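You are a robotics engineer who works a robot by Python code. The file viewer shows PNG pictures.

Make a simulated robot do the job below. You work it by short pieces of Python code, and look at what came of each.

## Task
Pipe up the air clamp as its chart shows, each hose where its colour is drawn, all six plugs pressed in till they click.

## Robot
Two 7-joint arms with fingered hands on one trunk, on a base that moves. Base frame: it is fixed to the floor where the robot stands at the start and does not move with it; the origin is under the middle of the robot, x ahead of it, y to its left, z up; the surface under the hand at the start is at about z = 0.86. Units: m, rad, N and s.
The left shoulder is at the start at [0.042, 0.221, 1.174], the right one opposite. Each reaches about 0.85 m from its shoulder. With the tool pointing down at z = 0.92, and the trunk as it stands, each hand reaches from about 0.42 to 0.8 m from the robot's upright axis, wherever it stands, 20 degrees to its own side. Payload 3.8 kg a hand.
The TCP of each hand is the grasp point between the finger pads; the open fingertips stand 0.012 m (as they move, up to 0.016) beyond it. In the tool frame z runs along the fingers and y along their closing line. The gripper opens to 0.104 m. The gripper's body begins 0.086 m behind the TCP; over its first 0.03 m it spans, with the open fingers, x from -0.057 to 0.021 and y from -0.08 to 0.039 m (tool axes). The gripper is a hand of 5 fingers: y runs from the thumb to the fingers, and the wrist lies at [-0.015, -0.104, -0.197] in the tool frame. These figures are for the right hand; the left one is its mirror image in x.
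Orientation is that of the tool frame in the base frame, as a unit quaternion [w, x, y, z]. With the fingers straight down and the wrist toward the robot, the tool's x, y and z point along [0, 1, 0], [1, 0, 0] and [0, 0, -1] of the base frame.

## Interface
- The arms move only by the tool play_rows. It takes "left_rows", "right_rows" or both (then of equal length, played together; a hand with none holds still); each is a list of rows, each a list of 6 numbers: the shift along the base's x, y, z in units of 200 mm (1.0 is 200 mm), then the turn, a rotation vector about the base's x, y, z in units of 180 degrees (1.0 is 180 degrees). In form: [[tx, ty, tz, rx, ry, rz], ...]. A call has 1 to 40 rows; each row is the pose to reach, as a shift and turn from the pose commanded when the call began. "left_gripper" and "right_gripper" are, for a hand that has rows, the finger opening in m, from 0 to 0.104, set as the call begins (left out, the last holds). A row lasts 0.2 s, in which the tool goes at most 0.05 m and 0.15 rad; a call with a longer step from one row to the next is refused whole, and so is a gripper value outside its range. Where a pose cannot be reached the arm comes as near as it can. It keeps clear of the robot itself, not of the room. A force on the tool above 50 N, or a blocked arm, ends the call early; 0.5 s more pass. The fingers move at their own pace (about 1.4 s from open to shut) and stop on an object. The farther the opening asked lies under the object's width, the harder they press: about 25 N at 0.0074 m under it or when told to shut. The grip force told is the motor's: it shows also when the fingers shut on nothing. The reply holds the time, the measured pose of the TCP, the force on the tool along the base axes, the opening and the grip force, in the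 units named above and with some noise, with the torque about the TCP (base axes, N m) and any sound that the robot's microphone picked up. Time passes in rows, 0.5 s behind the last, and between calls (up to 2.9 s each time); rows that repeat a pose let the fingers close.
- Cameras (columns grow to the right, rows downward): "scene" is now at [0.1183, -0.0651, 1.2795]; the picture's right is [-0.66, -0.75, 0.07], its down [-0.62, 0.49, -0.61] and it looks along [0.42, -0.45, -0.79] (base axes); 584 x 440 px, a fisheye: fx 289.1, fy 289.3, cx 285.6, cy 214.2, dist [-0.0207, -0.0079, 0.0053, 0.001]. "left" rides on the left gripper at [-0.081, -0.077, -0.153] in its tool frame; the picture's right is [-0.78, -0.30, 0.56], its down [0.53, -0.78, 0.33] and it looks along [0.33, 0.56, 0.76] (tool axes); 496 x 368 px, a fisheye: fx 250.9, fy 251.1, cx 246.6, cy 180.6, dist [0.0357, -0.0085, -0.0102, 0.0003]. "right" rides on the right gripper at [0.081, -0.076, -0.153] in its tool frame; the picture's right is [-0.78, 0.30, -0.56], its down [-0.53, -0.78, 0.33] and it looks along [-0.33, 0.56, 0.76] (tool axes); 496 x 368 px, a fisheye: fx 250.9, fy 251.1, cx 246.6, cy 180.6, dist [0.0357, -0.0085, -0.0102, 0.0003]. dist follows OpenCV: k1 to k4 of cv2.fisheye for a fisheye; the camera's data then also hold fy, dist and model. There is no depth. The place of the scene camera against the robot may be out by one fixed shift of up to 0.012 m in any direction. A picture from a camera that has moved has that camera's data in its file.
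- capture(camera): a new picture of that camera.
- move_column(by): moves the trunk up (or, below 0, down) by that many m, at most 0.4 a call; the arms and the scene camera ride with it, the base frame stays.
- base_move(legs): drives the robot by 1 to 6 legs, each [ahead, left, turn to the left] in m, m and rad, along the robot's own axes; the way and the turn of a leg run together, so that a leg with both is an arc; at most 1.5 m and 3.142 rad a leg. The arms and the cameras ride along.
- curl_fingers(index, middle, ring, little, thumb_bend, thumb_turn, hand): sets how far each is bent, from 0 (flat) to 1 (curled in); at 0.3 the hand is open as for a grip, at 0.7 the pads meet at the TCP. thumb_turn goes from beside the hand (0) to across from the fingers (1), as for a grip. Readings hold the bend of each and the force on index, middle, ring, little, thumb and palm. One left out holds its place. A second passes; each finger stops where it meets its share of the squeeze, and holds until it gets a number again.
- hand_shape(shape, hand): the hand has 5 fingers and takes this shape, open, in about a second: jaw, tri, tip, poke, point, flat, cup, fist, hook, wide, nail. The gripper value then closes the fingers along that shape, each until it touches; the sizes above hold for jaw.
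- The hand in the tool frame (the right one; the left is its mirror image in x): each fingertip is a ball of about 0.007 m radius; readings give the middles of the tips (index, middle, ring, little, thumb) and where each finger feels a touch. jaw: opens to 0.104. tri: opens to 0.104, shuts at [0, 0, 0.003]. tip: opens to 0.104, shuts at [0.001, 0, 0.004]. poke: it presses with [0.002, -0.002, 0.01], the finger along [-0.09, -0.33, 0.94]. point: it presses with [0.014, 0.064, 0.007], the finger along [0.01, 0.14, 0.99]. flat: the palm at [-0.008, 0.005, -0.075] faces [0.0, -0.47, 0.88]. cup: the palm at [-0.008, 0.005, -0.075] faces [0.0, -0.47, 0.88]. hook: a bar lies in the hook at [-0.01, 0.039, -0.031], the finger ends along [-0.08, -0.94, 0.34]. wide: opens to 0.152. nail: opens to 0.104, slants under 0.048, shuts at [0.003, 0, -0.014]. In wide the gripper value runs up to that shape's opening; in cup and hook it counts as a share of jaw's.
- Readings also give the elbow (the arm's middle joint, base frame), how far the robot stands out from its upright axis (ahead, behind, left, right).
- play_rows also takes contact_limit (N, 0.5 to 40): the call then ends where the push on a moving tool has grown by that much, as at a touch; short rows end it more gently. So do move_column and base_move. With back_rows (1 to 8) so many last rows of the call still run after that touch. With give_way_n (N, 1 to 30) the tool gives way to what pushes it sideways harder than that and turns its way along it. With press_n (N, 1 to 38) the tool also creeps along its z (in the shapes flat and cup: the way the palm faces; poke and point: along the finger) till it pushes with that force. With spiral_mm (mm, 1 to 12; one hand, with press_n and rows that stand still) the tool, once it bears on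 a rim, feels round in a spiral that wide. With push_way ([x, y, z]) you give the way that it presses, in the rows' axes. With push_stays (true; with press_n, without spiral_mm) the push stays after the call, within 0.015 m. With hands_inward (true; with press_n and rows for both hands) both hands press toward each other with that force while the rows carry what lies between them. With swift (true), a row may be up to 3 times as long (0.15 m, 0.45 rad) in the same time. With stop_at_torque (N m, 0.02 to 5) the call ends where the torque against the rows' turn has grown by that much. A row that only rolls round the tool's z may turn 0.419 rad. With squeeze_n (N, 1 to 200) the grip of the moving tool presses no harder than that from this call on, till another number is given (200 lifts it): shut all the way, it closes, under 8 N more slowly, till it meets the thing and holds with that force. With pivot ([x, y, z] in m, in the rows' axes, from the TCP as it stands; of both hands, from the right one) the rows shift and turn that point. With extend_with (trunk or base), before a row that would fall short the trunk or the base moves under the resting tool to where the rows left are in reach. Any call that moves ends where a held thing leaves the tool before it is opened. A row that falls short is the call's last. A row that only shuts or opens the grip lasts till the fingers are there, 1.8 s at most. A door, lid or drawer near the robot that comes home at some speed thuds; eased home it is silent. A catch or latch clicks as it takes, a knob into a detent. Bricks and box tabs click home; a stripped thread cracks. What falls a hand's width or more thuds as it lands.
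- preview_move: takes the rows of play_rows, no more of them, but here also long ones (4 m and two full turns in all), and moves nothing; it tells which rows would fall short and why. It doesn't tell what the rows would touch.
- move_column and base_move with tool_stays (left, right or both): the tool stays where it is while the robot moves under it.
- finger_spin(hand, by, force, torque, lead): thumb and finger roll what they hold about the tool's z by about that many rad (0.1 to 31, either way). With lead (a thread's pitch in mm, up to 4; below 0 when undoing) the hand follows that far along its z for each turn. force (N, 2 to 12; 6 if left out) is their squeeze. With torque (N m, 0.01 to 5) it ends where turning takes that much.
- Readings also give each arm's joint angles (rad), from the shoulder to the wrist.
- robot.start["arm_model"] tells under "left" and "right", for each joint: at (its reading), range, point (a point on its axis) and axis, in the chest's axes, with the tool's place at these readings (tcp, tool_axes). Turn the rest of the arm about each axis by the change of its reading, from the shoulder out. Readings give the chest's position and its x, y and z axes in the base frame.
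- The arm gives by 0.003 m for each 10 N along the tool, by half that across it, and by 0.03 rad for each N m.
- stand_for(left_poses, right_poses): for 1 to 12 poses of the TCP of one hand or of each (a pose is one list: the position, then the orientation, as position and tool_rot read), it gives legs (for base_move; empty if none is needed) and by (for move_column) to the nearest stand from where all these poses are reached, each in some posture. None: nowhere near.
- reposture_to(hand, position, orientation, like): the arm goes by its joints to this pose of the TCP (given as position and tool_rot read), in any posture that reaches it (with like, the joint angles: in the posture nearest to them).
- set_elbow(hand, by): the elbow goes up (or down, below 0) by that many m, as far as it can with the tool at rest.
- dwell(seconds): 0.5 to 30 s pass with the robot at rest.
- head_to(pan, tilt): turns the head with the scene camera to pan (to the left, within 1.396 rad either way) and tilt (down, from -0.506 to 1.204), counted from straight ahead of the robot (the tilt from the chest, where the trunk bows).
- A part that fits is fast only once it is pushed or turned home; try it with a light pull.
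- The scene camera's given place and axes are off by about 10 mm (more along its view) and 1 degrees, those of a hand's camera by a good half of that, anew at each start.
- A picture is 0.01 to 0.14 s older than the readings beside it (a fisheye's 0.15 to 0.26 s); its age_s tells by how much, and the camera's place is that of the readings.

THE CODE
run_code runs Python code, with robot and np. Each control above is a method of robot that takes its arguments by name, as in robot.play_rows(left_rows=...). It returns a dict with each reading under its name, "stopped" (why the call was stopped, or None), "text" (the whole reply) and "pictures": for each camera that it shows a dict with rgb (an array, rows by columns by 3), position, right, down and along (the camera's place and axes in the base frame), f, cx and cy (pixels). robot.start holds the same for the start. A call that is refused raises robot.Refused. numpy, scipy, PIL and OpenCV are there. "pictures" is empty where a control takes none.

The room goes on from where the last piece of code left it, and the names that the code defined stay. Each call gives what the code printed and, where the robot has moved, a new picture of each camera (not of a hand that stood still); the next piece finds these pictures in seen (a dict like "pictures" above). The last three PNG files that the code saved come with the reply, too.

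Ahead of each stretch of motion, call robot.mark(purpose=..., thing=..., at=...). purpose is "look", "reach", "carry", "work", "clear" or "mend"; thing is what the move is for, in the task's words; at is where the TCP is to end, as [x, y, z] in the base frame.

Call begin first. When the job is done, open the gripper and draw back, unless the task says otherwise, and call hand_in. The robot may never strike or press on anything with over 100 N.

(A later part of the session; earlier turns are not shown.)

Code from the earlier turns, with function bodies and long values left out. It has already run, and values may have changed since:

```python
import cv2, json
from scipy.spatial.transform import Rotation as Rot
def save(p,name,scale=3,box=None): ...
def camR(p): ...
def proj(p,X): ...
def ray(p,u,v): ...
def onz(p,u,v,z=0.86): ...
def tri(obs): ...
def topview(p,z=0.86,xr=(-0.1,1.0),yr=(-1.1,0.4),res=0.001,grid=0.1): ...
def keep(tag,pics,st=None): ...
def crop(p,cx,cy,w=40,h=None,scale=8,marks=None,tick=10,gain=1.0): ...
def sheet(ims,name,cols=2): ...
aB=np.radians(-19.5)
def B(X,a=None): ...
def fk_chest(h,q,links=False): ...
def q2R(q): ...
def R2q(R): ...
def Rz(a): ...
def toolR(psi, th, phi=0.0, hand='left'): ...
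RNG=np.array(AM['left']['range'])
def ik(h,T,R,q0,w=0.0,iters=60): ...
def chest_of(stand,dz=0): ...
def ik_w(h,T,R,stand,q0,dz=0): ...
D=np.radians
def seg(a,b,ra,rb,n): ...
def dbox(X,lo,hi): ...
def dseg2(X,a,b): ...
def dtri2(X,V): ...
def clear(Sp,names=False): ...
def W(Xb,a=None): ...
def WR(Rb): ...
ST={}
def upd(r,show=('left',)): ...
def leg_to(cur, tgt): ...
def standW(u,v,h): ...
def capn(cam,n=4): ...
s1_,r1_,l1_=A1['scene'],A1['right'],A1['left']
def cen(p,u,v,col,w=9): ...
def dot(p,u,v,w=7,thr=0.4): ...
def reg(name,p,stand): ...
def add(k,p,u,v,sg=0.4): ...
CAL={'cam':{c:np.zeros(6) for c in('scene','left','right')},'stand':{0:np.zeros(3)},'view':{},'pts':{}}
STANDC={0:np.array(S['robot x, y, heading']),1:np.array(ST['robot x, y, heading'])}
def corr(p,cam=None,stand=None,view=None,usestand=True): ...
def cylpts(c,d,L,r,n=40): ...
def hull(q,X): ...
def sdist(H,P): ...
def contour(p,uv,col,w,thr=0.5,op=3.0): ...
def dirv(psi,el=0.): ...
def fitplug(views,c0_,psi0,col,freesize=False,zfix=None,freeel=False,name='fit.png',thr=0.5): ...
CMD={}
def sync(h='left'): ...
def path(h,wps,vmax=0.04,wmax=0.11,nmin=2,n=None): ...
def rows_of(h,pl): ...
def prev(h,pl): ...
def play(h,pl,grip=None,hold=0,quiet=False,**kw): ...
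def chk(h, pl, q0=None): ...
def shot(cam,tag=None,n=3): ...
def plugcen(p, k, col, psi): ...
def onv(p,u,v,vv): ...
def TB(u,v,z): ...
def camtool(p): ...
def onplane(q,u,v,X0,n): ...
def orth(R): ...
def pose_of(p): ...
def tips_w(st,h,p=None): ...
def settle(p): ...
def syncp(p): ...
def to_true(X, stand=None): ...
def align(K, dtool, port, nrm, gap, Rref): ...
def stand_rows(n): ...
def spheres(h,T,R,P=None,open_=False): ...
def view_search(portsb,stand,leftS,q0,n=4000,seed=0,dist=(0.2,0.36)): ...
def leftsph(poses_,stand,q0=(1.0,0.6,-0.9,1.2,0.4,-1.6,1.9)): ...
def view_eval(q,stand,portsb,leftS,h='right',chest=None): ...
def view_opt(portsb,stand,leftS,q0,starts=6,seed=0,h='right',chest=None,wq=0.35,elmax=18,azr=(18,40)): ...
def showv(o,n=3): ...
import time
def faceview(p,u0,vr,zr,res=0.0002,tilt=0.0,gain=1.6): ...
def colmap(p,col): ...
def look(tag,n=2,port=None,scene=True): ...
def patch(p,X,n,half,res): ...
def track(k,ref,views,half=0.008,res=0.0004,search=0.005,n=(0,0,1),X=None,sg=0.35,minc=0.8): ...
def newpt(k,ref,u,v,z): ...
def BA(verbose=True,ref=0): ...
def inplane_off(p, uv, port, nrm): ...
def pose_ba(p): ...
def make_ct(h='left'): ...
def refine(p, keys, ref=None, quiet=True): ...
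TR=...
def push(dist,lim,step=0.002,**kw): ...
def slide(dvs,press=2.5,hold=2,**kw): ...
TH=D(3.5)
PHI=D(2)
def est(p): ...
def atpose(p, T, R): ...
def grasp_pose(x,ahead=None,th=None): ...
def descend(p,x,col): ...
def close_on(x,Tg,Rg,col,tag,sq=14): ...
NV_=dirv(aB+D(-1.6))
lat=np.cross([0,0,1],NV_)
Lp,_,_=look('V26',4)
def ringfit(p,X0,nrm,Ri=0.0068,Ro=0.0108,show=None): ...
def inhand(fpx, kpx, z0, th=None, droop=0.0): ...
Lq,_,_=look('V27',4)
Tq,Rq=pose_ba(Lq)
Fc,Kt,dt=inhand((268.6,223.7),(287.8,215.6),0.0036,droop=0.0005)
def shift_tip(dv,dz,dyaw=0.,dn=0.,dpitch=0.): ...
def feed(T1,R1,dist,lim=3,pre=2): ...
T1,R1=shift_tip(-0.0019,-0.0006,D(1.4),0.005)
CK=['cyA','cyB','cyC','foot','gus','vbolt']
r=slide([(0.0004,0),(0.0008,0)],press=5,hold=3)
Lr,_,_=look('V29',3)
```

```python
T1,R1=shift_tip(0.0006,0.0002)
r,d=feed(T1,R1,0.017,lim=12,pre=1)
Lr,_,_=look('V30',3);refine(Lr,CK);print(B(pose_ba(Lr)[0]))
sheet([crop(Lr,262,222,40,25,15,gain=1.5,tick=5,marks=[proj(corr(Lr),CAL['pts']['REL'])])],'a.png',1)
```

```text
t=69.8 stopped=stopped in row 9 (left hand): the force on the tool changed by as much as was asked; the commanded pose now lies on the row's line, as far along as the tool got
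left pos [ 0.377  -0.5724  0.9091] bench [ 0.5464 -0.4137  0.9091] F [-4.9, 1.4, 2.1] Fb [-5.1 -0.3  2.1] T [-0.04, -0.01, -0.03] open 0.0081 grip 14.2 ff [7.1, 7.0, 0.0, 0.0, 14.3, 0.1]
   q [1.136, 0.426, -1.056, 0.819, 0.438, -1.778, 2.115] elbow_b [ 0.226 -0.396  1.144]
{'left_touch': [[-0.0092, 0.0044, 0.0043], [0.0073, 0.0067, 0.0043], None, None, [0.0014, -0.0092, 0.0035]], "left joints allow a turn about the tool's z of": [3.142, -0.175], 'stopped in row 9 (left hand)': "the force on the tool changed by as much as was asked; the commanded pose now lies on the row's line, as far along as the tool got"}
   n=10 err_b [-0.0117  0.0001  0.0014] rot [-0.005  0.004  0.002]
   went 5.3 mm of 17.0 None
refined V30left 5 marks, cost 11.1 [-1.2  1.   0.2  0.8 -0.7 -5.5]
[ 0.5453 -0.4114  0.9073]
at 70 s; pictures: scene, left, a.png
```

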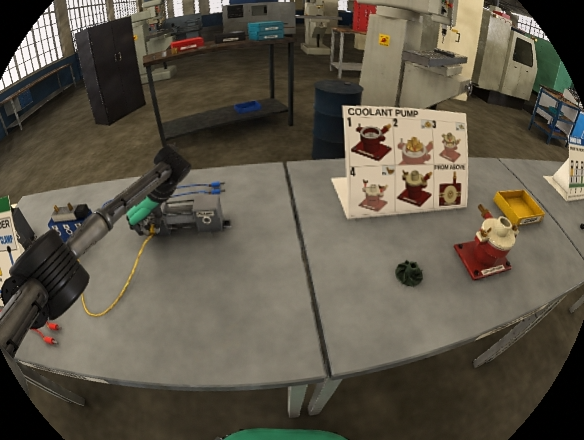

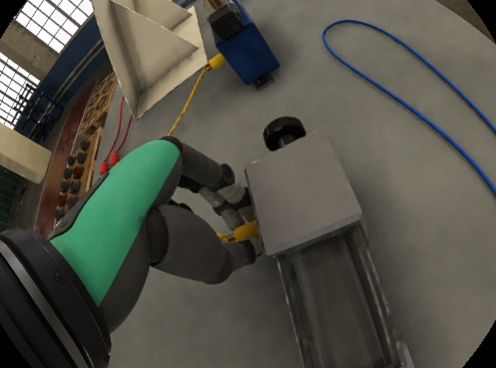

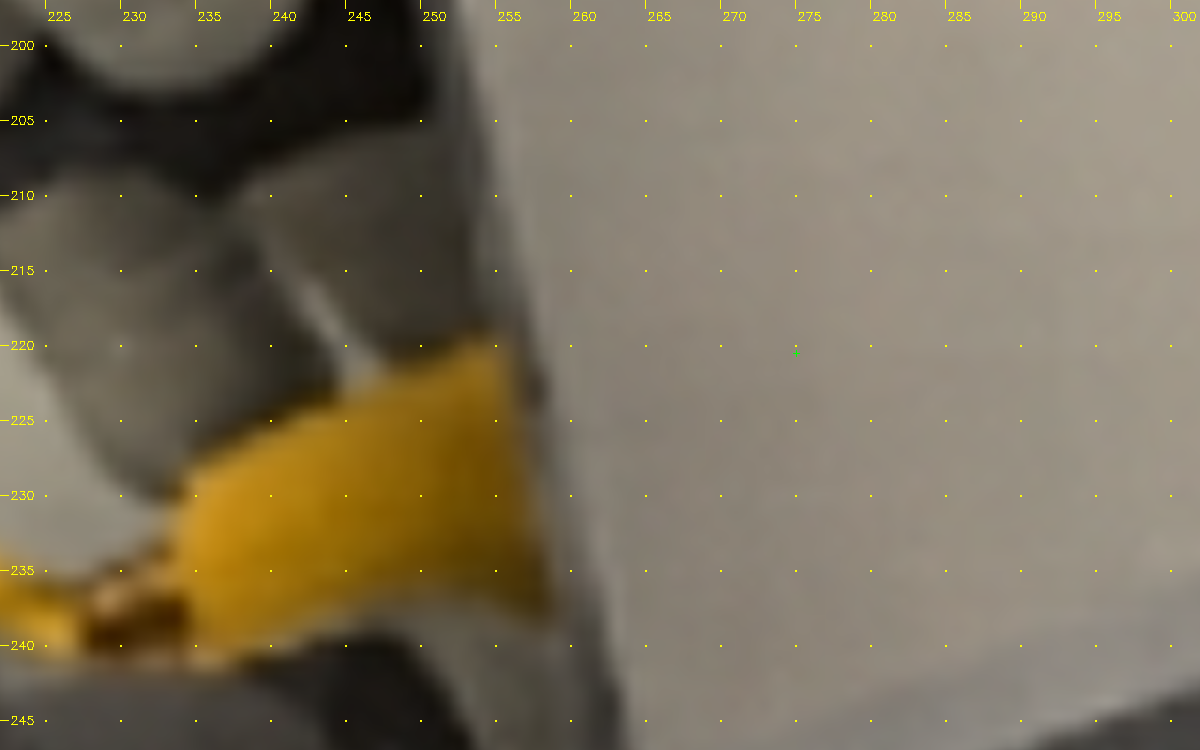

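```python
T1,R1=shift_tip(-0.0002,0.0009)
n=9;pl=[(T1,R1)]*2+[(T1+NV_*0.018*(i+1)/n,R1) for i in range(n)]
r=play('left',pl,contact_limit=19,squeeze_n=20);d=(np.array(r['left_position'])-T1)@NV_;print(d,r.get('heard'))
if r['stopped']: CMD['left']=(T1+NV_*d,R1)
Lr,_,_=look('V31',3);refine(Lr,CK);print(B(pose_ba(Lr)[0]))
sheet([crop(Lr,262,222,40,25,15,gain=1.5,tick=5,marks=[proj(corr(Lr),CAL['pts']['REL'])])],'a.png',1)
```

```text
t=72.8 stopped=stopped in row 11 (left hand): the force on the tool changed by as much as was asked; the commanded pose now lies on the row's line, as far along as the tool got
left pos [ 0.3867 -0.5758  0.9097] bench [ 0.5567 -0.4137  0.9097] F [-9.1, 4.4, 3.3] Fb [-10.    1.1   3.3] T [0.01, -0.01, 0.06] open 0.0064 grip 20.0 ff [12.1, 10.9, 0.0, 0.0, 19.4, 0.0]
   q [1.176, 0.36, -1.056, 0.679, 0.422, -1.733, 2.084] elbow_b [ 0.231 -0.418  1.149]
{'left_touch': [[-0.0076, 0.0053, 0.0038], [0.0105, 0.007, 0.0042], None, None, [0.0043, -0.0085, 0.004]], "left joints allow a turn about the tool's z of": [2.967, -0.175], 'heard': 'snap', 'stopped in row 11 (left hand)': "the force on the tool changed by as much as was asked; the commanded pose now lies on the row's line, as far along as the tool got"}
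   n=11 err_b [-0.0077  0.0005  0.0011] rot [-0.002  0.006  0.012]
0.010273638435415325 snap
refined V31left 4 marks, cost 33.7 [-1.   0.  -0.8 -0.1 -0.3  0.4]
[ 0.5561 -0.4126  0.9091]
at 73 s; pictures: scene, left, a.png
```

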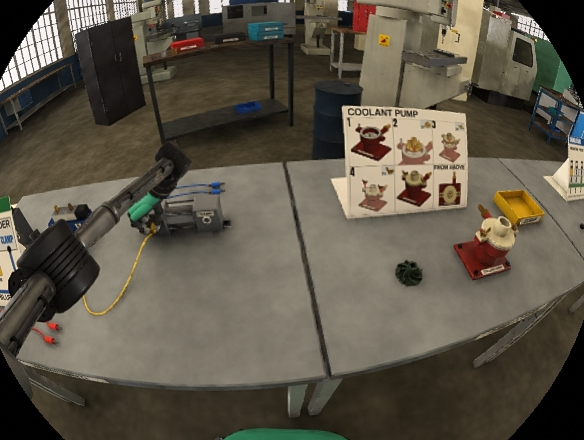

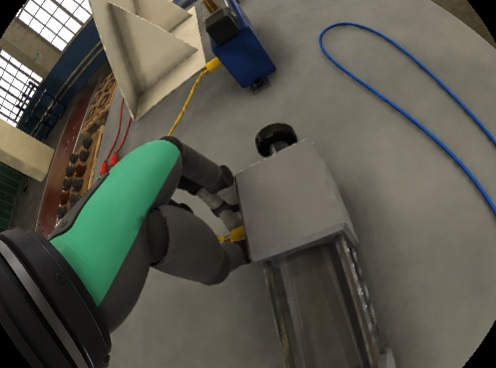

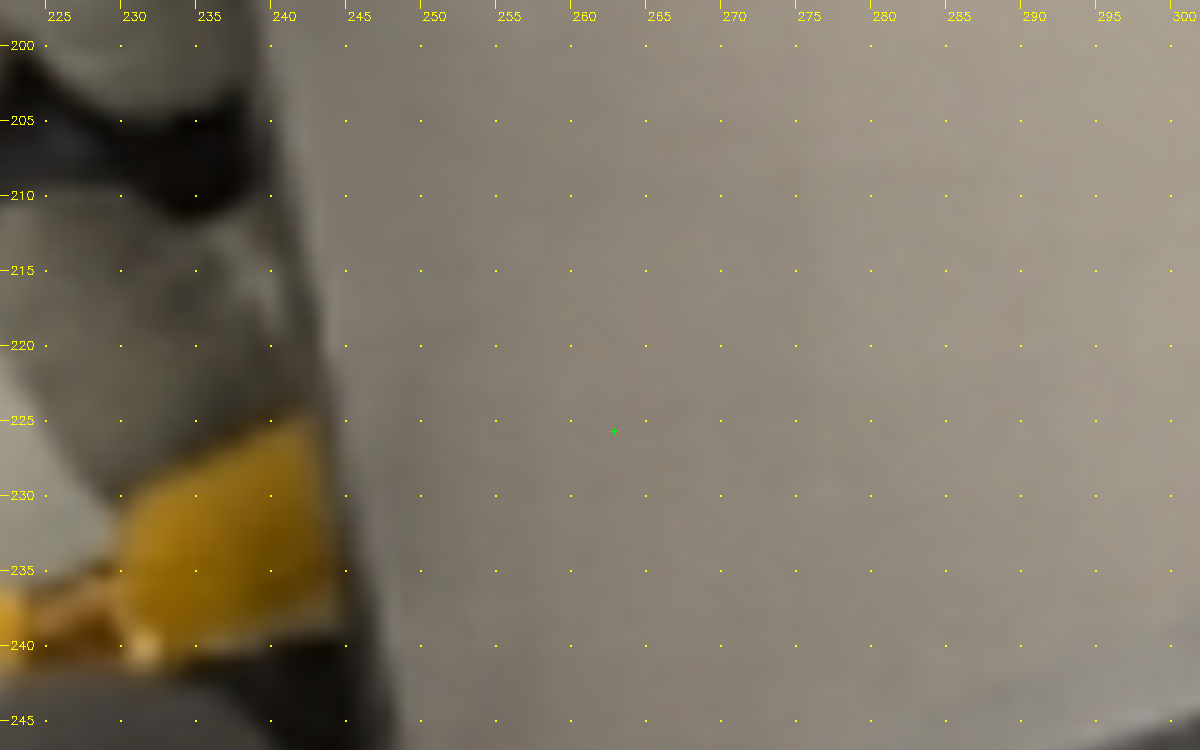

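```python
T,R=CMD['left']
r=play('left',[(T-NV_*d+[0,0,0.0005],R) for d in(0.003,0.006,0.009)],hold=2);print('mean bench',B(r['left_mean force']),r.get('heard'))
Lr,_,_=look('V32',2);refine(Lr,CK);print(B(pose_ba(Lr)[0]))
sheet([crop(Lr,262,222,40,25,15,gain=1.5,tick=5,marks=[proj(corr(Lr),CAL['pts']['REL'])])],'a.png',1)
```

```text
t=73.9 stopped=None
left pos [ 0.3843 -0.5748  0.9113] bench [ 0.5541 -0.4135  0.9113] F [6.2, -2.3, 1.7] Fb [ 6.6 -0.1  1.7] T [-0.01, -0.01, 0.01] open 0.0064 grip 19.7 ff [9.4, 9.0, 0.1, 0.0, 18.4, 0.0]
   q [1.143, 0.412, -1.047, 0.796, 0.422, -1.763, 2.114] elbow_b [ 0.225 -0.402  1.144]
{'left_mean force': [6.41, -2.25, 1.53], 'left_touch': [[-0.0075, 0.0049, 0.0052], [0.0091, 0.0062, 0.0036], None, None, [0.003, -0.0097, 0.0033]], 'right_mean force': [-0.18, 0.16, -0.52], "left joints allow a turn about the tool's z of": [3.142, -0.175]}
   n=5 err_b [0.0064 0.0002 0.0022] rot [-0.004 -0.011  0.002]
mean bench [6.7934 0.0188 1.53  ] None
refined V32left 3 marks, cost 9.4 [-2.   2.6 -0.1 -0.1  0.2 -6.4]
[ 0.5518 -0.4115  0.9093]
at 74 s; pictures: scene, right, a.png
```

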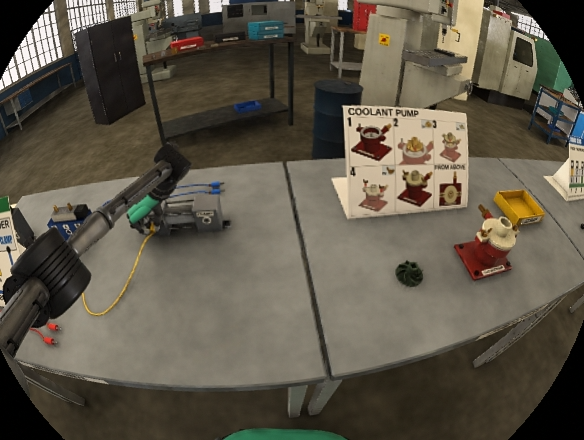

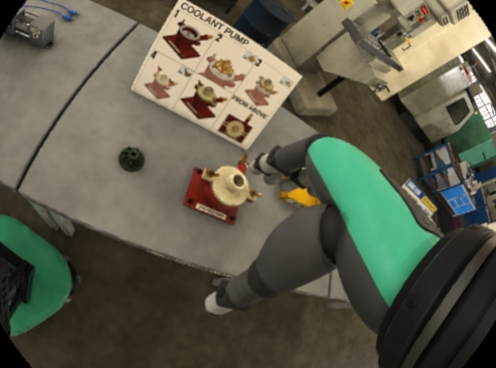

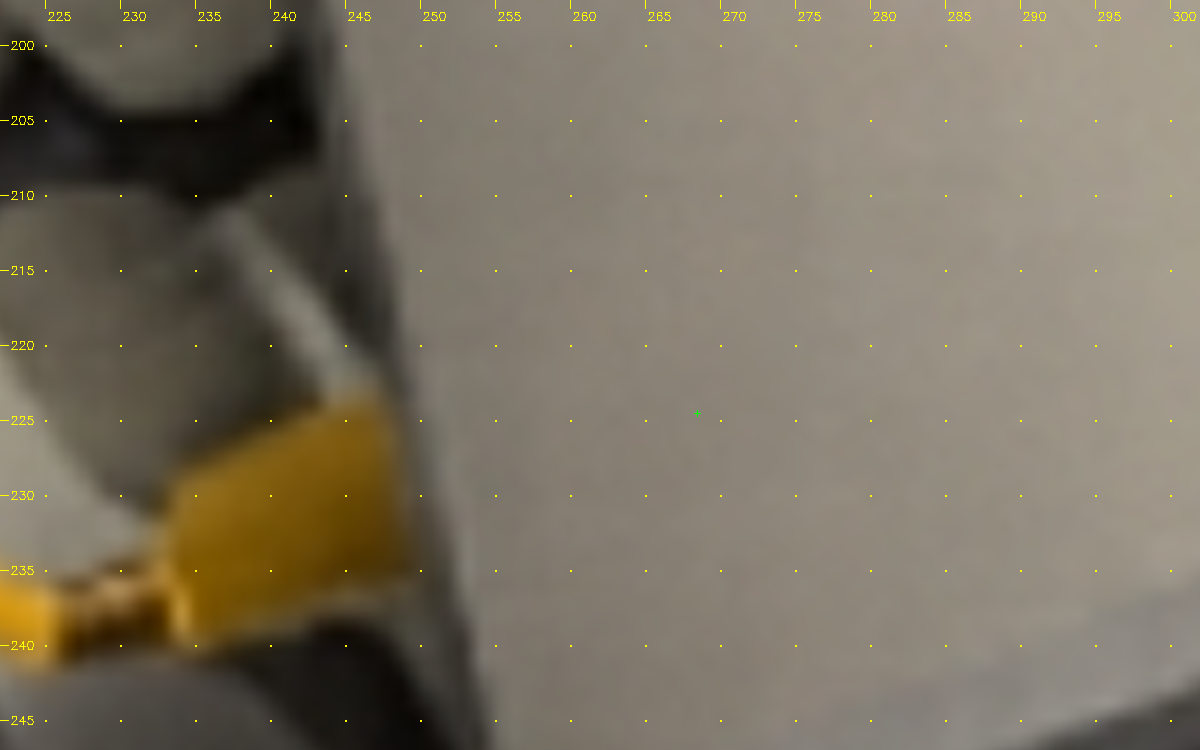

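```python
T,R=CMD['left']
robot.mark(purpose='clear',thing='yellow hose plug in cylinder port RELEASE',at=list(T+W([-0.02,0,0.07])))
r=play('left',[(T+NV_*0.004,R),(T+NV_*0.003,R),(T+W([0.0,0,0.012]),R),(T+W([-0.008,0,0.035]),R),(T+W([-0.016,0,0.06]),R),(T+W([-0.02,0,0.072]),R)],grip=0.029)
Ls,_,_=look('V33',3)
sheet([crop(Ls,300,235,40,30,12,gain=1.5,tick=10,marks=[proj(corr(Ls),CAL['pts']['REL'])])],'a.png',1)
bp={'b2':([0.730,-0.567,0.873],toolR(D(-88),TH,PHI)),'b1':([0.768,-0.564,0.873],toolR(D(-88),TH,PHI)),
 'A0':([0.46,-0.125,0.912],toolR(D(0),TH,PHI)),'A':([0.565,-0.117,0.909],toolR(D(2),TH,PHI)),'CL0':([0.45,-0.575,0.912],toolR(D(0),TH,PHI)),'CL':([0.555,-0.558,0.909],toolR(D(2),TH,PHI))}
r=robot.stand_for(left_poses=[list(W(T))+R2q(WR(R)) for T,R in bp.values()]);print(r['text'])
def best_ik(h,T,R,stand,q0,dz=0,n=5,seed=0):
    rng=np.random.default_rng(seed);best=None
    for i in range(n):
        q,e,P=ik_w(h,T,R,stand,np.clip(np.array(q0)+(rng.normal(0,0.25,7) if i else 0),RNG[:,0],RNG[:,1]),dz);mg=np.minimum(q-RNG[:,0],RNG[:,1]-q).min()
        if best is None or (e<1e-3,mg if e<1e-3 else -e)>best[0]: best=((e<1e-3,mg if e<1e-3 else -e),q,e,P)
    return best[1:]
for stand in[(0.0,-0.55,D(-35)),(-0.03,-0.62,D(-35)),(-0.05,-0.70,D(-40)),(-0.02,-0.62,D(-22))]:
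  for dz in(0,-0.05):
    print(np.round(stand,2),dz)
    for k,(T,R) in bp.items():
        q,e,P=best_ik('left',T,R,stand,ST['left_joint angles'],dz);print('  %4s'%k,'ok ' if e<1e-3 else 'NO ',round(e,3),np.round(q,2),'elbow',np.round(P[3],2),clear(spheres('left',np.array(T),R,P),True)['chart'])
```

```text
t=75.6 stopped=None
left pos [ 0.3628 -0.5698  0.9806] bench [ 0.5322 -0.416   0.9806] F [-0.9, 0.8, 0.2] Fb [-1.1  0.5  0.2] T [0.02, 0.01, 0.02] open 0.0278 grip 0.0 ff [0.0, 0.1, 0.0, 0.0, 0.0, 0.1]
   q [1.154, 0.539, -0.986, 1.1, 0.445, -1.99, 2.107] elbow_b [ 0.223 -0.361  1.156]
{"left joints allow a turn about the tool's z of": [3.491, -0.524]}
   n=6 err_b [ 0.0045 -0.0022 -0.0005] rot [-0.003 -0.006  0.002]
legs: [[0.0, 0.075, 0.0], [0.0, 0.0, -0.524]]
by: -0.2
[ 0.   -0.55 -0.61] 0
    b2 ok  0.0 [ 1.1   0.92 -1.36  1.26  0.68 -0.94  1.31] elbow [ 0.41 -0.31  1.16] (0.187, 33)
    b1 ok  0.0 [ 1.01  0.8  -1.11  1.03  0.65 -0.92  1.08] elbow [ 0.41 -0.33  1.14] (0.212, 33)
    A0 ok  0.0 [ 1.5   2.14 -1.99  2.12  0.77 -1.51  2.37] elbow [ 0.18 -0.09  1.26] (0.025, 18)
     A ok  0.0 [ 1.27  1.81 -1.75  1.71  0.97 -1.42  2.33] elbow [ 0.28 -0.12  1.26] (0.088, 27)
   CL0 NO  0.052 [ 1.26  0.76 -1.56  1.66  1.24 -2.01  3.  ] elbow [ 0.43 -0.36  1.18] (0.236, 33)
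    CL ok  0.0 [ 1.4   0.73 -1.7   1.43  1.26 -1.93  2.96] elbow [ 0.43 -0.37  1.2 ] (0.254, 33)
[ 0.   -0.55 -0.61] -0.05
    b2 ok  0.0 [ 1.16  0.98 -1.32  1.36  0.72 -1.04  1.26] elbow [ 0.41 -0.29  1.13] (0.17, 33)
    b1 ok  0.0 [ 1.19  0.89 -1.31  1.14  0.78 -0.97  1.13] elbow [ 0.42 -0.32  1.13] (0.194, 33)
    A0 ok  0.0 [ 1.59  2.24 -1.88  2.19  0.8  -1.65  2.24] elbow [ 0.16 -0.09  1.2 ] (0.025, 18)
     A ok  0.0 [ 0.65  1.92 -1.18  1.77  1.15 -1.37  2.34] elbow [ 0.28 -0.13  1.27] (0.088, 14)
   CL0 NO  0.058 [ 1.53  0.78 -1.75  1.7   1.44 -2.01  3.  ] elbow [ 0.44 -0.36  1.18] (0.237, 33)
    CL ok  0.0 [ 1.58  0.75 -1.82  1.5   1.39 -1.96  2.97] elbow [ 0.44 -0.37  1.19] (0.246, 33)
[-0.03 -0.62 -0.61] 0
    b2 ok  0.0 [ 1.09  1.02 -1.35  1.19  0.78 -0.81  1.16] elbow [ 0.38 -0.35  1.17] (0.239, 33)
    b1 ok  0.0 [ 1.    0.87 -1.07  0.93  0.77 -0.81  0.9 ] elbow [ 0.38 -0.38  1.15] (0.268, 33)
    A0 ok  0.0 [ 0.56  2.07 -1.44  1.89  1.07 -1.02  2.46] elbow [ 0.23 -0.2   1.36] (0.025, 18)
     A ok  0.0 [ 0.35  1.81 -1.08  1.44  1.22 -1.12  2.22] elbow [ 0.28 -0.21  1.3 ] (0.088, 14)
   CL0 NO  0.024 [ 1.19  0.99 -1.5   1.83  1.16 -2.01  3.  ] elbow [ 0.38 -0.36  1.18] (0.251, 33)
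    CL ok  0.0 [ 1.38  0.91 -1.68  1.49  1.18 -1.89  2.84] elbow [ 0.4  -0.39  1.2 ] (0.278, 33)
[-0.03 -0.62 -0.61] -0.05
    b2 ok  0.0 [ 1.15  1.09 -1.31  1.29  0.83 -0.91  1.12] elbow [ 0.37 -0.33  1.14] (0.221, 33)
    b1 ok  0.0 [ 1.18  0.97 -1.3   1.05  0.9  -0.86  0.96] elbow [ 0.39 -0.37  1.13] (0.247, 33)
    A0 ok  0.0 [ 0.72  2.19 -1.44  1.95  1.12 -1.13  2.32] elbow [ 0.19 -0.19  1.32] (0.025, 18)
     A ok  0.0 [ 0.55  1.89 -1.15  1.51  1.22 -1.22  2.15] elbow [ 0.26 -0.2   1.27] (0.088, 14)
   CL0 NO  0.03 [ 1.49  1.03 -1.71  1.89  1.34 -2.01  3.  ] elbow [ 0.39 -0.36  1.18] (0.246, 33)
    CL ok  0.0 [ 1.56  0.94 -1.79  1.56  1.29 -1.94  2.84] elbow [ 0.4  -0.38  1.19] (0.267, 33)
[-0.05 -0.7  -0.7 ] 0
    b2 ok  0.0 [ 0.69  1.24 -0.93  1.21  0.87 -0.72  0.97] elbow [ 0.35 -0.39  1.17] (0.291, 33)
    b1 ok  0.0 [ 0.82  1.1  -0.92  0.94  0.95 -0.7   0.73] elbow [ 0.36 -0.43  1.16] (0.318, 33)
    A0 ok  0.0 [ 0.56  2.09 -1.65  1.61  1.23 -0.75  2.27] elbow [ 0.23 -0.3   1.36] (0.025, 18)
     A ok  0.0 [ 0.45  1.8  -1.38  1.12  1.45 -0.89  1.97] elbow [ 0.29 -0.31  1.29] (0.088, 14)
   CL0 ok  0.0 [ 0.85  1.33 -1.2   2.04  1.08 -1.98  2.99] elbow [ 0.34 -0.38  1.2 ] (0.286, 33)
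    CL ok  0.0 [ 1.38  1.25 -1.73  1.63  1.15 -1.8   2.75] elbow [ 0.37 -0.41  1.22] (0.312, 33)
[-0.05 -0.7  -0.7 ] -0.05
    b2 ok  0.0 [ 1.06  1.36 -1.32  1.31  0.99 -0.75  1.  ] elbow [ 0.35 -0.38  1.16] (0.278, 33)
    b1 ok  0.0 [ 0.82  1.18 -0.85  1.06  0.95 -0.82  0.73] elbow [ 0.36 -0.41  1.12] (0.298, 33)
    A0 ok  0.0 [ 0.69  2.22 -1.63  1.68  1.25 -0.87  2.13] elbow [ 0.2  -0.29  1.33] (0.025, 18)
     A ok  0.0 [ 0.61  1.91 -1.4   1.2   1.41 -1.    1.91] elbow [ 0.27 -0.3   1.27] (0.088, 14)
   CL0 ok  0.0 [ 1.38  1.4  -1.63  2.1   1.23 -2.    3.  ] elbow [ 0.35 -0.38  1.19] (0.278, 33)
    CL ok  0.0 [ 1.57  1.3  -1.82  1.7   1.19 -1.89  2.73] elbow [ 0.36 -0.4   1.19] (0.297, 33)
[-0.02 -0.62 -0.38] 0
    b2 ok  0.0 [ 1.07  0.61 -1.13  0.93  0.67 -0.86  0.92] elbow [ 0.34 -0.37  1.13] (0.266, 33)
    b1 ok  0.0 [ 1.23  0.43 -1.32  0.49  0.94 -0.7   0.72] elbow [ 0.36 -0.43  1.16] (0.322, 33)
    A0 ok  0.0 [ 0.37  1.83 -0.99  1.83  1.01 -1.25  2.37] elbow [ 0.19 -0.15  1.31] (0.025, 18)
     A ok  0.0 [ 1.17  1.46 -1.54  1.35  0.94 -1.39  2.09] elbow [ 0.24 -0.18  1.23] (0.088, 14)
   CL0 NO  0.009 [ 1.34  0.65 -1.66  1.67  1.19 -2.01  3.  ] elbow [ 0.36 -0.37  1.18] (0.268, 33)
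    CL ok  0.0 [ 1.34  0.56 -1.6   1.26  1.06 -1.94  2.72] elbow [ 0.37 -0.4   1.18] (0.291, 33)
[-0.02 -0.62 -0.38] -0.05
    b2 ok  0.0 [ 1.14  0.67 -1.14  1.05  0.71 -0.97  0.92] elbow [ 0.35 -0.36  1.1 ] (0.244, 33)
    b1 ok  0.0 [ 1.28  0.54 -1.31  0.71  0.9  -0.83  0.78] elbow [ 0.36 -0.4   1.13] (0.285, 33)
    A0 ok  0.0 [ 0.6   1.91 -1.08  1.9   1.05 -1.34  2.27] elbow [ 0.16 -0.15  1.27] (0.025, 18)
     A ok  0.0 [ 1.29  1.52 -1.53  1.42  0.93 -1.5   2.03] elbow [ 0.23 -0.17  1.19] (0.088, 14)
   CL0 NO  0.014 [ 1.54  0.67 -1.76  1.72  1.35 -2.01  3.  ] elbow [ 0.37 -0.37  1.18] (0.263, 33)
    CL ok  0.0 [ 1.51  0.59 -1.72  1.34  1.22 -1.96  2.74] elbow [ 0.37 -0.39  1.17] (0.281, 33)
at 76 s; pictures: scene, left, a.png
```

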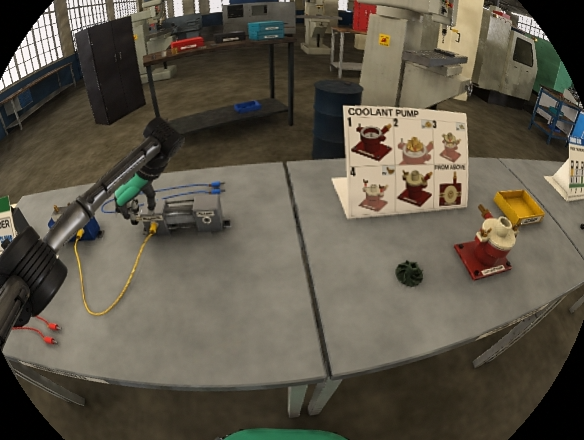

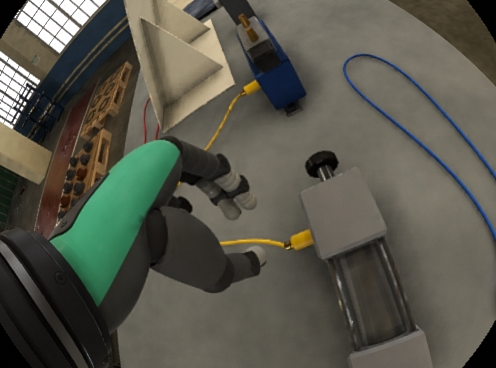

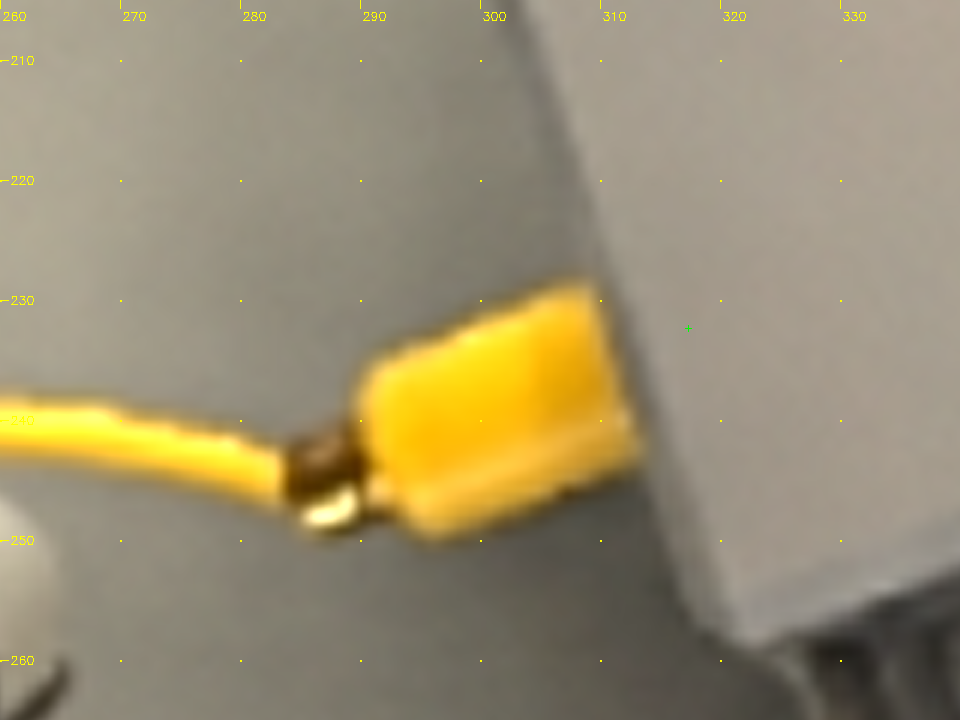

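```python
for u,v in[(289,415),(299,417),(308,413),(317,415),(84,404),(475,366)]: print('leg foot',B(onz(corr(s1_),u,v,0.0)))
st=STANDC[1]
def Rf_(X): return (Rz(-st[2])@(X-[st[0],st[1],0]))[:2]
for z in(0.1,0.2,0.3,0.4):
    print(z,'right',[np.round(Rf_(onz(corr(r1_),u,v,z)),3).tolist() for u,v in[(2,215),(35,228),(65,262),(73,282),(65,305),(15,335),(80,278)]])
    print('   scene',[np.round(Rf_(onz(corr(s1_),u,v,z)),3).tolist() for u,v in[(222,439),(250,429),(285,428),(325,430),(348,439)]],' left',[np.round(Rf_(onz(corr(l1_),u,v,z)),3).tolist() for u,v in[(455,313),(468,330),(469,350)]])
for stand in[(-0.045,-0.66,D(-25)),(-0.045,-0.68,D(-28)),(-0.035,-0.65,D(-25))]:
    print(np.round(stand,3))
    for k,(T,R) in bp.items():
        q,e,P=best_ik('left',T,R,stand,ST['left_joint angles'],0);print('  %4s'%k,'ok ' if e<1e-3 else 'NO ',round(e,3),np.round(q,2),'elbow',np.round(P[3],2))
```

```text
leg foot [ 0.2117 -0.7167  0.    ]
leg foot [ 0.1945 -0.7595  0.    ]
leg foot [ 0.2073 -0.8028  0.    ]
leg foot [ 0.1895 -0.841   0.    ]
leg foot [ 0.2391  0.3621 -0.    ]
leg foot [ 0.1773 -1.7325  0.    ]
0.1 right [[0.198, 0.243], [0.252, 0.045], [0.193, -0.178], [0.126, -0.258], [0.001, -0.27], [-0.296, -0.09], [0.163, -0.281]]
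   scene [[0.167, 0.27], [0.229, 0.157], [0.244, 0.013], [0.235, -0.152], [0.188, -0.247]]  left [[0.108, -0.258], [-0.007, -0.288], [-0.107, -0.263]]
0.2 right [[0.2, 0.201], [0.25, 0.017], [0.196, -0.189], [0.133, -0.264], [0.017, -0.275], [-0.259, -0.108], [0.167, -0.285]]
   scene [[0.164, 0.249], [0.222, 0.145], [0.236, 0.012], [0.227, -0.14], [0.183, -0.228]]  left [[0.133, -0.246], [0.027, -0.273], [-0.066, -0.251]]
0.3 right [[0.202, 0.159], [0.248, -0.01], [0.198, -0.201], [0.141, -0.27], [0.033, -0.28], [-0.221, -0.126], [0.172, -0.289]]
   scene [[0.161, 0.227], [0.214, 0.132], [0.227, 0.011], [0.219, -0.128], [0.179, -0.209]]  left [[0.157, -0.234], [0.061, -0.259], [-0.024, -0.238]]
0.4 right [[0.204, 0.117], [0.246, -0.038], [0.2, -0.212], [0.148, -0.275], [0.049, -0.285], [-0.183, -0.144], [0.176, -0.293]]
   scene [[0.159, 0.206], [0.207, 0.12], [0.218, 0.01], [0.211, -0.117], [0.175, -0.19]]  left [[0.182, -0.222], [0.095, -0.244], [0.018, -0.226]]
[-0.045 -0.66  -0.436]
    b2 ok  0.0 [ 1.04  0.7  -1.05  0.87  0.73 -0.81  0.79] elbow [ 0.33 -0.4   1.14]
    b1 ok  0.0 [ 1.22  0.42 -1.05  0.26  0.93 -0.65  0.42] elbow [ 0.34 -0.49  1.16]
    A0 ok  0.0 [ 1.14  1.82 -1.65  1.68  0.93 -1.27  2.17] elbow [ 0.15 -0.19  1.27]
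     A ok  0.0 [ 1.17  1.46 -1.57  1.15  1.   -1.28  1.97] elbow [ 0.24 -0.23  1.23]
   CL0 ok  0.0 [ 1.33  0.83 -1.66  1.75  1.15 -1.98  2.97] elbow [ 0.34 -0.38  1.19]
    CL ok  0.0 [ 1.29  0.72 -1.53  1.3   1.01 -1.92  2.64] elbow [ 0.35 -0.41  1.18]
[-0.045 -0.68  -0.489]
    b2 ok  0.0 [ 0.96  0.84 -1.01  0.98  0.76 -0.81  0.81] elbow [ 0.33 -0.4   1.14]
    b1 ok  0.0 [ 1.09  0.66 -0.99  0.59  0.86 -0.72  0.56] elbow [ 0.35 -0.46  1.15]
    A0 ok  0.0 [ 1.19  1.9  -1.73  1.65  0.94 -1.2   2.13] elbow [ 0.15 -0.21  1.28]
     A ok  0.0 [ 1.2   1.54 -1.65  1.12  1.05 -1.21  1.95] elbow [ 0.24 -0.25  1.24]
   CL0 ok  0.0 [ 1.27  0.97 -1.6   1.84  1.12 -1.99  2.97] elbow [ 0.34 -0.38  1.19]
    CL ok  0.0 [ 1.32  0.86 -1.59  1.41  1.06 -1.89  2.67] elbow [ 0.35 -0.41  1.19]
[-0.035 -0.65  -0.436]
    b2 ok  0.0 [ 1.17  0.76 -1.37  0.95  0.85 -0.77  0.95] elbow [ 0.35 -0.39  1.16]
    b1 ok  0.0 [ 1.21  0.55 -1.31  0.52  1.01 -0.68  0.66] elbow [ 0.35 -0.45  1.16]
    A0 ok  0.0 [ 1.15  1.84 -1.66  1.74  0.92 -1.29  2.2 ] elbow [ 0.16 -0.18  1.28]
     A ok  0.0 [ 1.17  1.5  -1.57  1.23  0.99 -1.3   2.02] elbow [ 0.24 -0.22  1.23]
   CL0 ok  0.001 [ 1.31  0.81 -1.63  1.76  1.15 -2.01  3.  ] elbow [ 0.35 -0.38  1.19]
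    CL ok  0.0 [ 1.32  0.71 -1.58  1.33  1.05 -1.92  2.69] elbow [ 0.36 -0.4   1.19]
at 76 s; pictures: none, as the robot has not moved
```

```python
from matplotlib.path import Path as MPath
BASEP=np.array([(0.245,0),(0.235,0.15),(0.2,0.23),(0.18,0.295),(0.05,0.295),(-0.3,0.12),(-0.33,0),(-0.3,-0.12),(0.05,-0.295),(0.18,-0.295),(0.2,-0.23),(0.235,-0.15)])
LEGS=np.array([(u,v) for u in(0.195,0.24) for v in(-0.715,-0.76,-0.80,-0.845,0.35,0.395,0.45,0.5)])
def legclear(stand):
    L=(LEGS-stand[:2])@Rz(stand[2])[:2,:2];d=np.min([dseg2(L,BASEP[i],BASEP[(i+1)%len(BASEP)]) for i in range(len(BASEP))],0)
    return float(np.where(MPath(BASEP).contains_points(L),-d,d).min())
def chest_of(stand,dz=0):
    R=Rz(stand[2]);return np.array([stand[0],stand[1],0])+R@np.array([-0.019-0.25*dz,0,1.257+dz]),R@Rot.from_rotvec([0,0.044-0.86*dz,0]).as_matrix()
bp['CL0']=([0.46,-0.56,0.912],toolR(D(-12),TH,PHI))
res=[]
for u0 in(-0.09,-0.07,-0.05,-0.03):
 for v0 in(-0.56,-0.60,-0.64,-0.68,-0.72):
  for hd in(-20,-28,-36,-44):
    stand=(u0,v0,D(hd));lc=legclear(stand)
    if lc<0.025: continue
    for dz in(0,-0.05):
        out={}
        for k in('b1','CL','CL0','A'):
            q,e,P=best_ik('left',*bp[k],stand,ST['left_joint angles'],dz,n=3);out[k]=(e,q)
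            if e>1e-3: break
        else: res.append((out['b1'][1][3],out['CL'][1][5],out['CL'][1][6],out['CL0'][1][5],out['CL0'][1][6],lc,u0,v0,hd,dz))
for r_ in sorted(res,key=lambda r_:-r_[0]): print(np.round(r_,2))
```

```text
Traceback (most recent call last):
  File "code73", line 2, in <module>
    from matplotlib.path import Path as MPath
ModuleNotFoundError: No module named 'matplotlib'
at 76 s; pictures: none, as the robot has not moved
```

```python
BASEP=np.array([(0.245,0),(0.235,0.15),(0.2,0.23),(0.18,0.295),(0.05,0.295),(-0.3,0.12),(-0.33,0),(-0.3,-0.12),(0.05,-0.295),(0.18,-0.295),(0.2,-0.23),(0.235,-0.15)])
LEGS=np.array([(u,v) for u in(0.195,0.24) for v in(-0.715,-0.76,-0.80,-0.845,0.35,0.395,0.45,0.5)])
def legclear(stand):
    L=(LEGS-np.array(stand[:2]))@Rz(stand[2])[:2,:2]
    return float(min(-cv2.pointPolygonTest((BASEP*1000).astype(np.float32),(float(a*1000),float(b*1000)),True)/1000 for a,b in L))
def chest_of(stand,dz=0):
    R=Rz(stand[2]);return np.array([stand[0],stand[1],0])+R@np.array([-0.019-0.25*dz,0,1.257+dz]),R@Rot.from_rotvec([0,0.044-0.86*dz,0]).as_matrix()
bp['CL0']=([0.46,-0.56,0.912],toolR(D(-12),TH,PHI))
res=[];t0=time.time()
for u0 in(-0.09,-0.07,-0.05,-0.03):
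 for v0 in(-0.56,-0.60,-0.64,-0.68,-0.72):
  for hd in(-20,-28,-36,-44):
    stand=(u0,v0,D(hd));lc=legclear(stand)
    if lc<0.025: continue
    for dz in(0,-0.05):
        out={}
        for k in('b1','CL','CL0','A'):
            q,e,P=best_ik('left',*bp[k],stand,ST['left_joint angles'],dz,n=2);out[k]=(e,q)
            if e>1e-3: break
        else: res.append((out['b1'][1][3],out['CL'][1][5],out['CL'][1][6],out['CL0'][1][5],out['CL0'][1][6],lc,u0,v0,hd,dz))
for r_ in sorted(res,key=lambda r_:-r_[0]): print(np.round(r_,2))
print(time.time()-t0)
```

```text
[  1.02  -2.01   2.78  -2.01   2.91   0.03  -0.07  -0.6  -44.    -0.05]
[  0.96  -2.     2.82  -2.01   2.96   0.06  -0.07  -0.56 -44.    -0.05]
[  0.91  -2.     2.83  -1.99   2.98   0.05  -0.05  -0.56 -36.    -0.05]
[  0.91  -1.99   2.83  -1.99   2.98   0.04  -0.05  -0.56 -44.     0.  ]
[  0.85  -2.01   2.71  -2.     2.84   0.05  -0.09  -0.6  -44.    -0.05]
[  0.84  -2.     2.83  -1.98   3.     0.03  -0.03  -0.56 -36.     0.  ]
[  0.82  -1.99   2.82  -1.98   2.98   0.03  -0.03  -0.56 -28.    -0.05]
[  0.8   -2.     2.73  -2.01   2.87   0.04  -0.07  -0.6  -36.    -0.05]
[  0.79  -1.98   2.73  -1.97   2.88   0.03  -0.07  -0.6  -44.     0.  ]
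[  0.78  -2.     2.74  -2.01   2.89   0.07  -0.09  -0.56 -44.    -0.05]
[  0.72  -2.     2.73  -2.     2.88   0.03  -0.05  -0.6  -28.    -0.05]
[  0.71  -1.99   2.75  -1.99   2.91   0.06  -0.07  -0.56 -44.     0.  ]
[  0.71  -2.     2.75  -2.     2.91   0.06  -0.07  -0.56 -36.    -0.05]
[  0.63  -2.     2.62  -2.01   2.74   0.04  -0.09  -0.64 -36.    -0.05]
[  0.62  -2.     2.75  -1.99   2.92   0.05  -0.05  -0.56 -36.     0.  ]
[  0.59  -2.     2.74  -1.98   2.91   0.05  -0.05  -0.56 -28.    -0.05]
[  0.54  -2.01   2.65  -2.     2.8    0.06  -0.09  -0.6  -36.    -0.05]
[  0.54  -1.99   2.64  -1.96   2.81   0.05  -0.09  -0.6  -44.     0.  ]
[  0.53  -2.01   2.62  -2.     2.76   0.03  -0.07  -0.64 -28.    -0.05]
[  0.45  -2.     2.72  -1.98   2.92   0.03  -0.03  -0.56 -28.     0.  ]
[  0.42  -2.     2.64  -2.     2.81   0.04  -0.07  -0.6  -36.     0.  ]
[  0.37  -2.01   2.64  -2.     2.81   0.04  -0.07  -0.6  -28.    -0.05]
[  0.37  -2.     2.66  -1.99   2.84   0.07  -0.09  -0.56 -44.     0.  ]
[  0.34  -2.01   2.66  -2.     2.84   0.08  -0.09  -0.56 -36.    -0.05]
9.671373844146729
at 76 s; pictures: none, as the robot has not moved
```

```python
tgt=(-0.042,-0.575,D(-35));cur=tuple(ST['robot x, y, heading']);cb=B([cur[0],cur[1],0]);curb=(cb[0],cb[1],cur[2]-aB)
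print([round(legclear(tuple(np.array(curb)+(np.array(tgt)-curb)*t)),3) for t in np.linspace(0,1,6)])
for k,(T,R) in dict(bp,CLr=([0.555,-0.558,0.909],toolR(D(2),TH,D(-12))),CL0r=([0.46,-0.56,0.912],toolR(D(0),TH,D(-12)))).items():
    q,e,P=best_ik('left',T,R,tgt,ST['left_joint angles'],0);print('  %4s'%k,'ok ' if e<1e-3 else 'NO ',round(e,3),np.round(q,2),'elbow',np.round(P[3],2))
robot.mark(purpose='reach',thing='blue hose plug',at=list(TB(0.73,-0.567,0.873)))
r=upd(robot.base_move(legs=[leg_to(cur,standW(*tgt))]),('left','right'));print(r['robot x, y, heading'],B([*r['robot x, y, heading'][:2],0]),np.degrees(r['robot x, y, heading'][2]-aB))
r=robot.head_to(pan=0.85,tilt=0.72);ST.update({k:v for k,v in r.items() if k not in('pictures','text')})
STAND=2;STANDC[2]=np.array(ST['robot x, y, heading']);CAL['stand'][2]=CAL['stand'][1].copy()
Lt,_,_=look('V34',3);St=shot('scene','V34',4)
save(St,'s.png',2.5)
```

```text
[0.057, 0.049, 0.043, 0.038, 0.033, 0.031]
    b2 ok  0.0 [ 1.01  0.85 -1.12  1.05  0.68 -0.89  1.07] elbow [ 0.37 -0.35  1.14]
    b1 ok  0.0 [ 1.08  0.7  -1.08  0.72  0.75 -0.8   0.86] elbow [ 0.37 -0.39  1.15]
    A0 ok  0.0 [ 1.35  2.03 -1.87  1.94  0.87 -1.41  2.33] elbow [ 0.17 -0.12  1.27]
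     A ok  0.0 [ 0.32  1.75 -0.95  1.48  1.16 -1.25  2.28] elbow [ 0.28 -0.17  1.29]
   CL0 ok  0.0 [ 1.4   0.89 -1.75  1.81  1.17 -1.93  2.96] elbow [ 0.39 -0.35  1.21]
    CL ok  0.0 [ 1.37  0.75 -1.65  1.31  1.18 -1.91  2.81] elbow [ 0.39 -0.39  1.2 ]
   CLr ok  0.0 [ 1.19  0.92 -1.36  1.49  1.12 -1.81  2.79] elbow [ 0.38 -0.33  1.18]
  CL0r ok  0.0 [ 0.93  1.   -1.14  1.87  1.07 -1.95  2.99] elbow [ 0.36 -0.3   1.15]
t=80.7 stopped=stopped in leg 1: the robot was blocked (the scanner: something stands in the base's way); the commanded pose is now the measured one
left pos [ 0.3923 -0.7195  0.9806] bench [ 0.61   -0.5473  0.9806] F [0.2, -0.3, 0.2] Fb [ 0.3 -0.2  0.2] T [0.0, -0.01, -0.01] open 0.0278 grip 0.1 ff [0.0, 0.1, 0.0, 0.0, 0.0, 0.0]
   q [1.154, 0.538, -0.988, 1.096, 0.445, -1.988, 2.107] elbow_b [ 0.325 -0.408  1.157]
right pos [-0.3604 -1.0468  1.3156] bench [ 0.0097 -1.1071  1.3156] F [-1.0, -1.0, -0.1] Fb [-0.6 -1.3 -0.1] T [-0.03, 0.01, -0.01] open 0.1036 grip 0.0 ff [0.0, 0.0, 0.1, 0.1, 0.0, 0.0]
   q [0.271, 1.384, 0.826, 2.054, 1.604, -2.005, 0.38] elbow_b [-0.255 -1.081  1.231]
{'stops so far': 1, 'stopped in leg 1': "the robot was blocked (the scanner: something stands in the base's way); the commanded pose is now the measured one"}
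[-0.2664, -0.5413, -0.81] [-0.0704 -0.5992  0.    ] -26.909581405596686
at 82 s; pictures: scene, right, left, s.png
```

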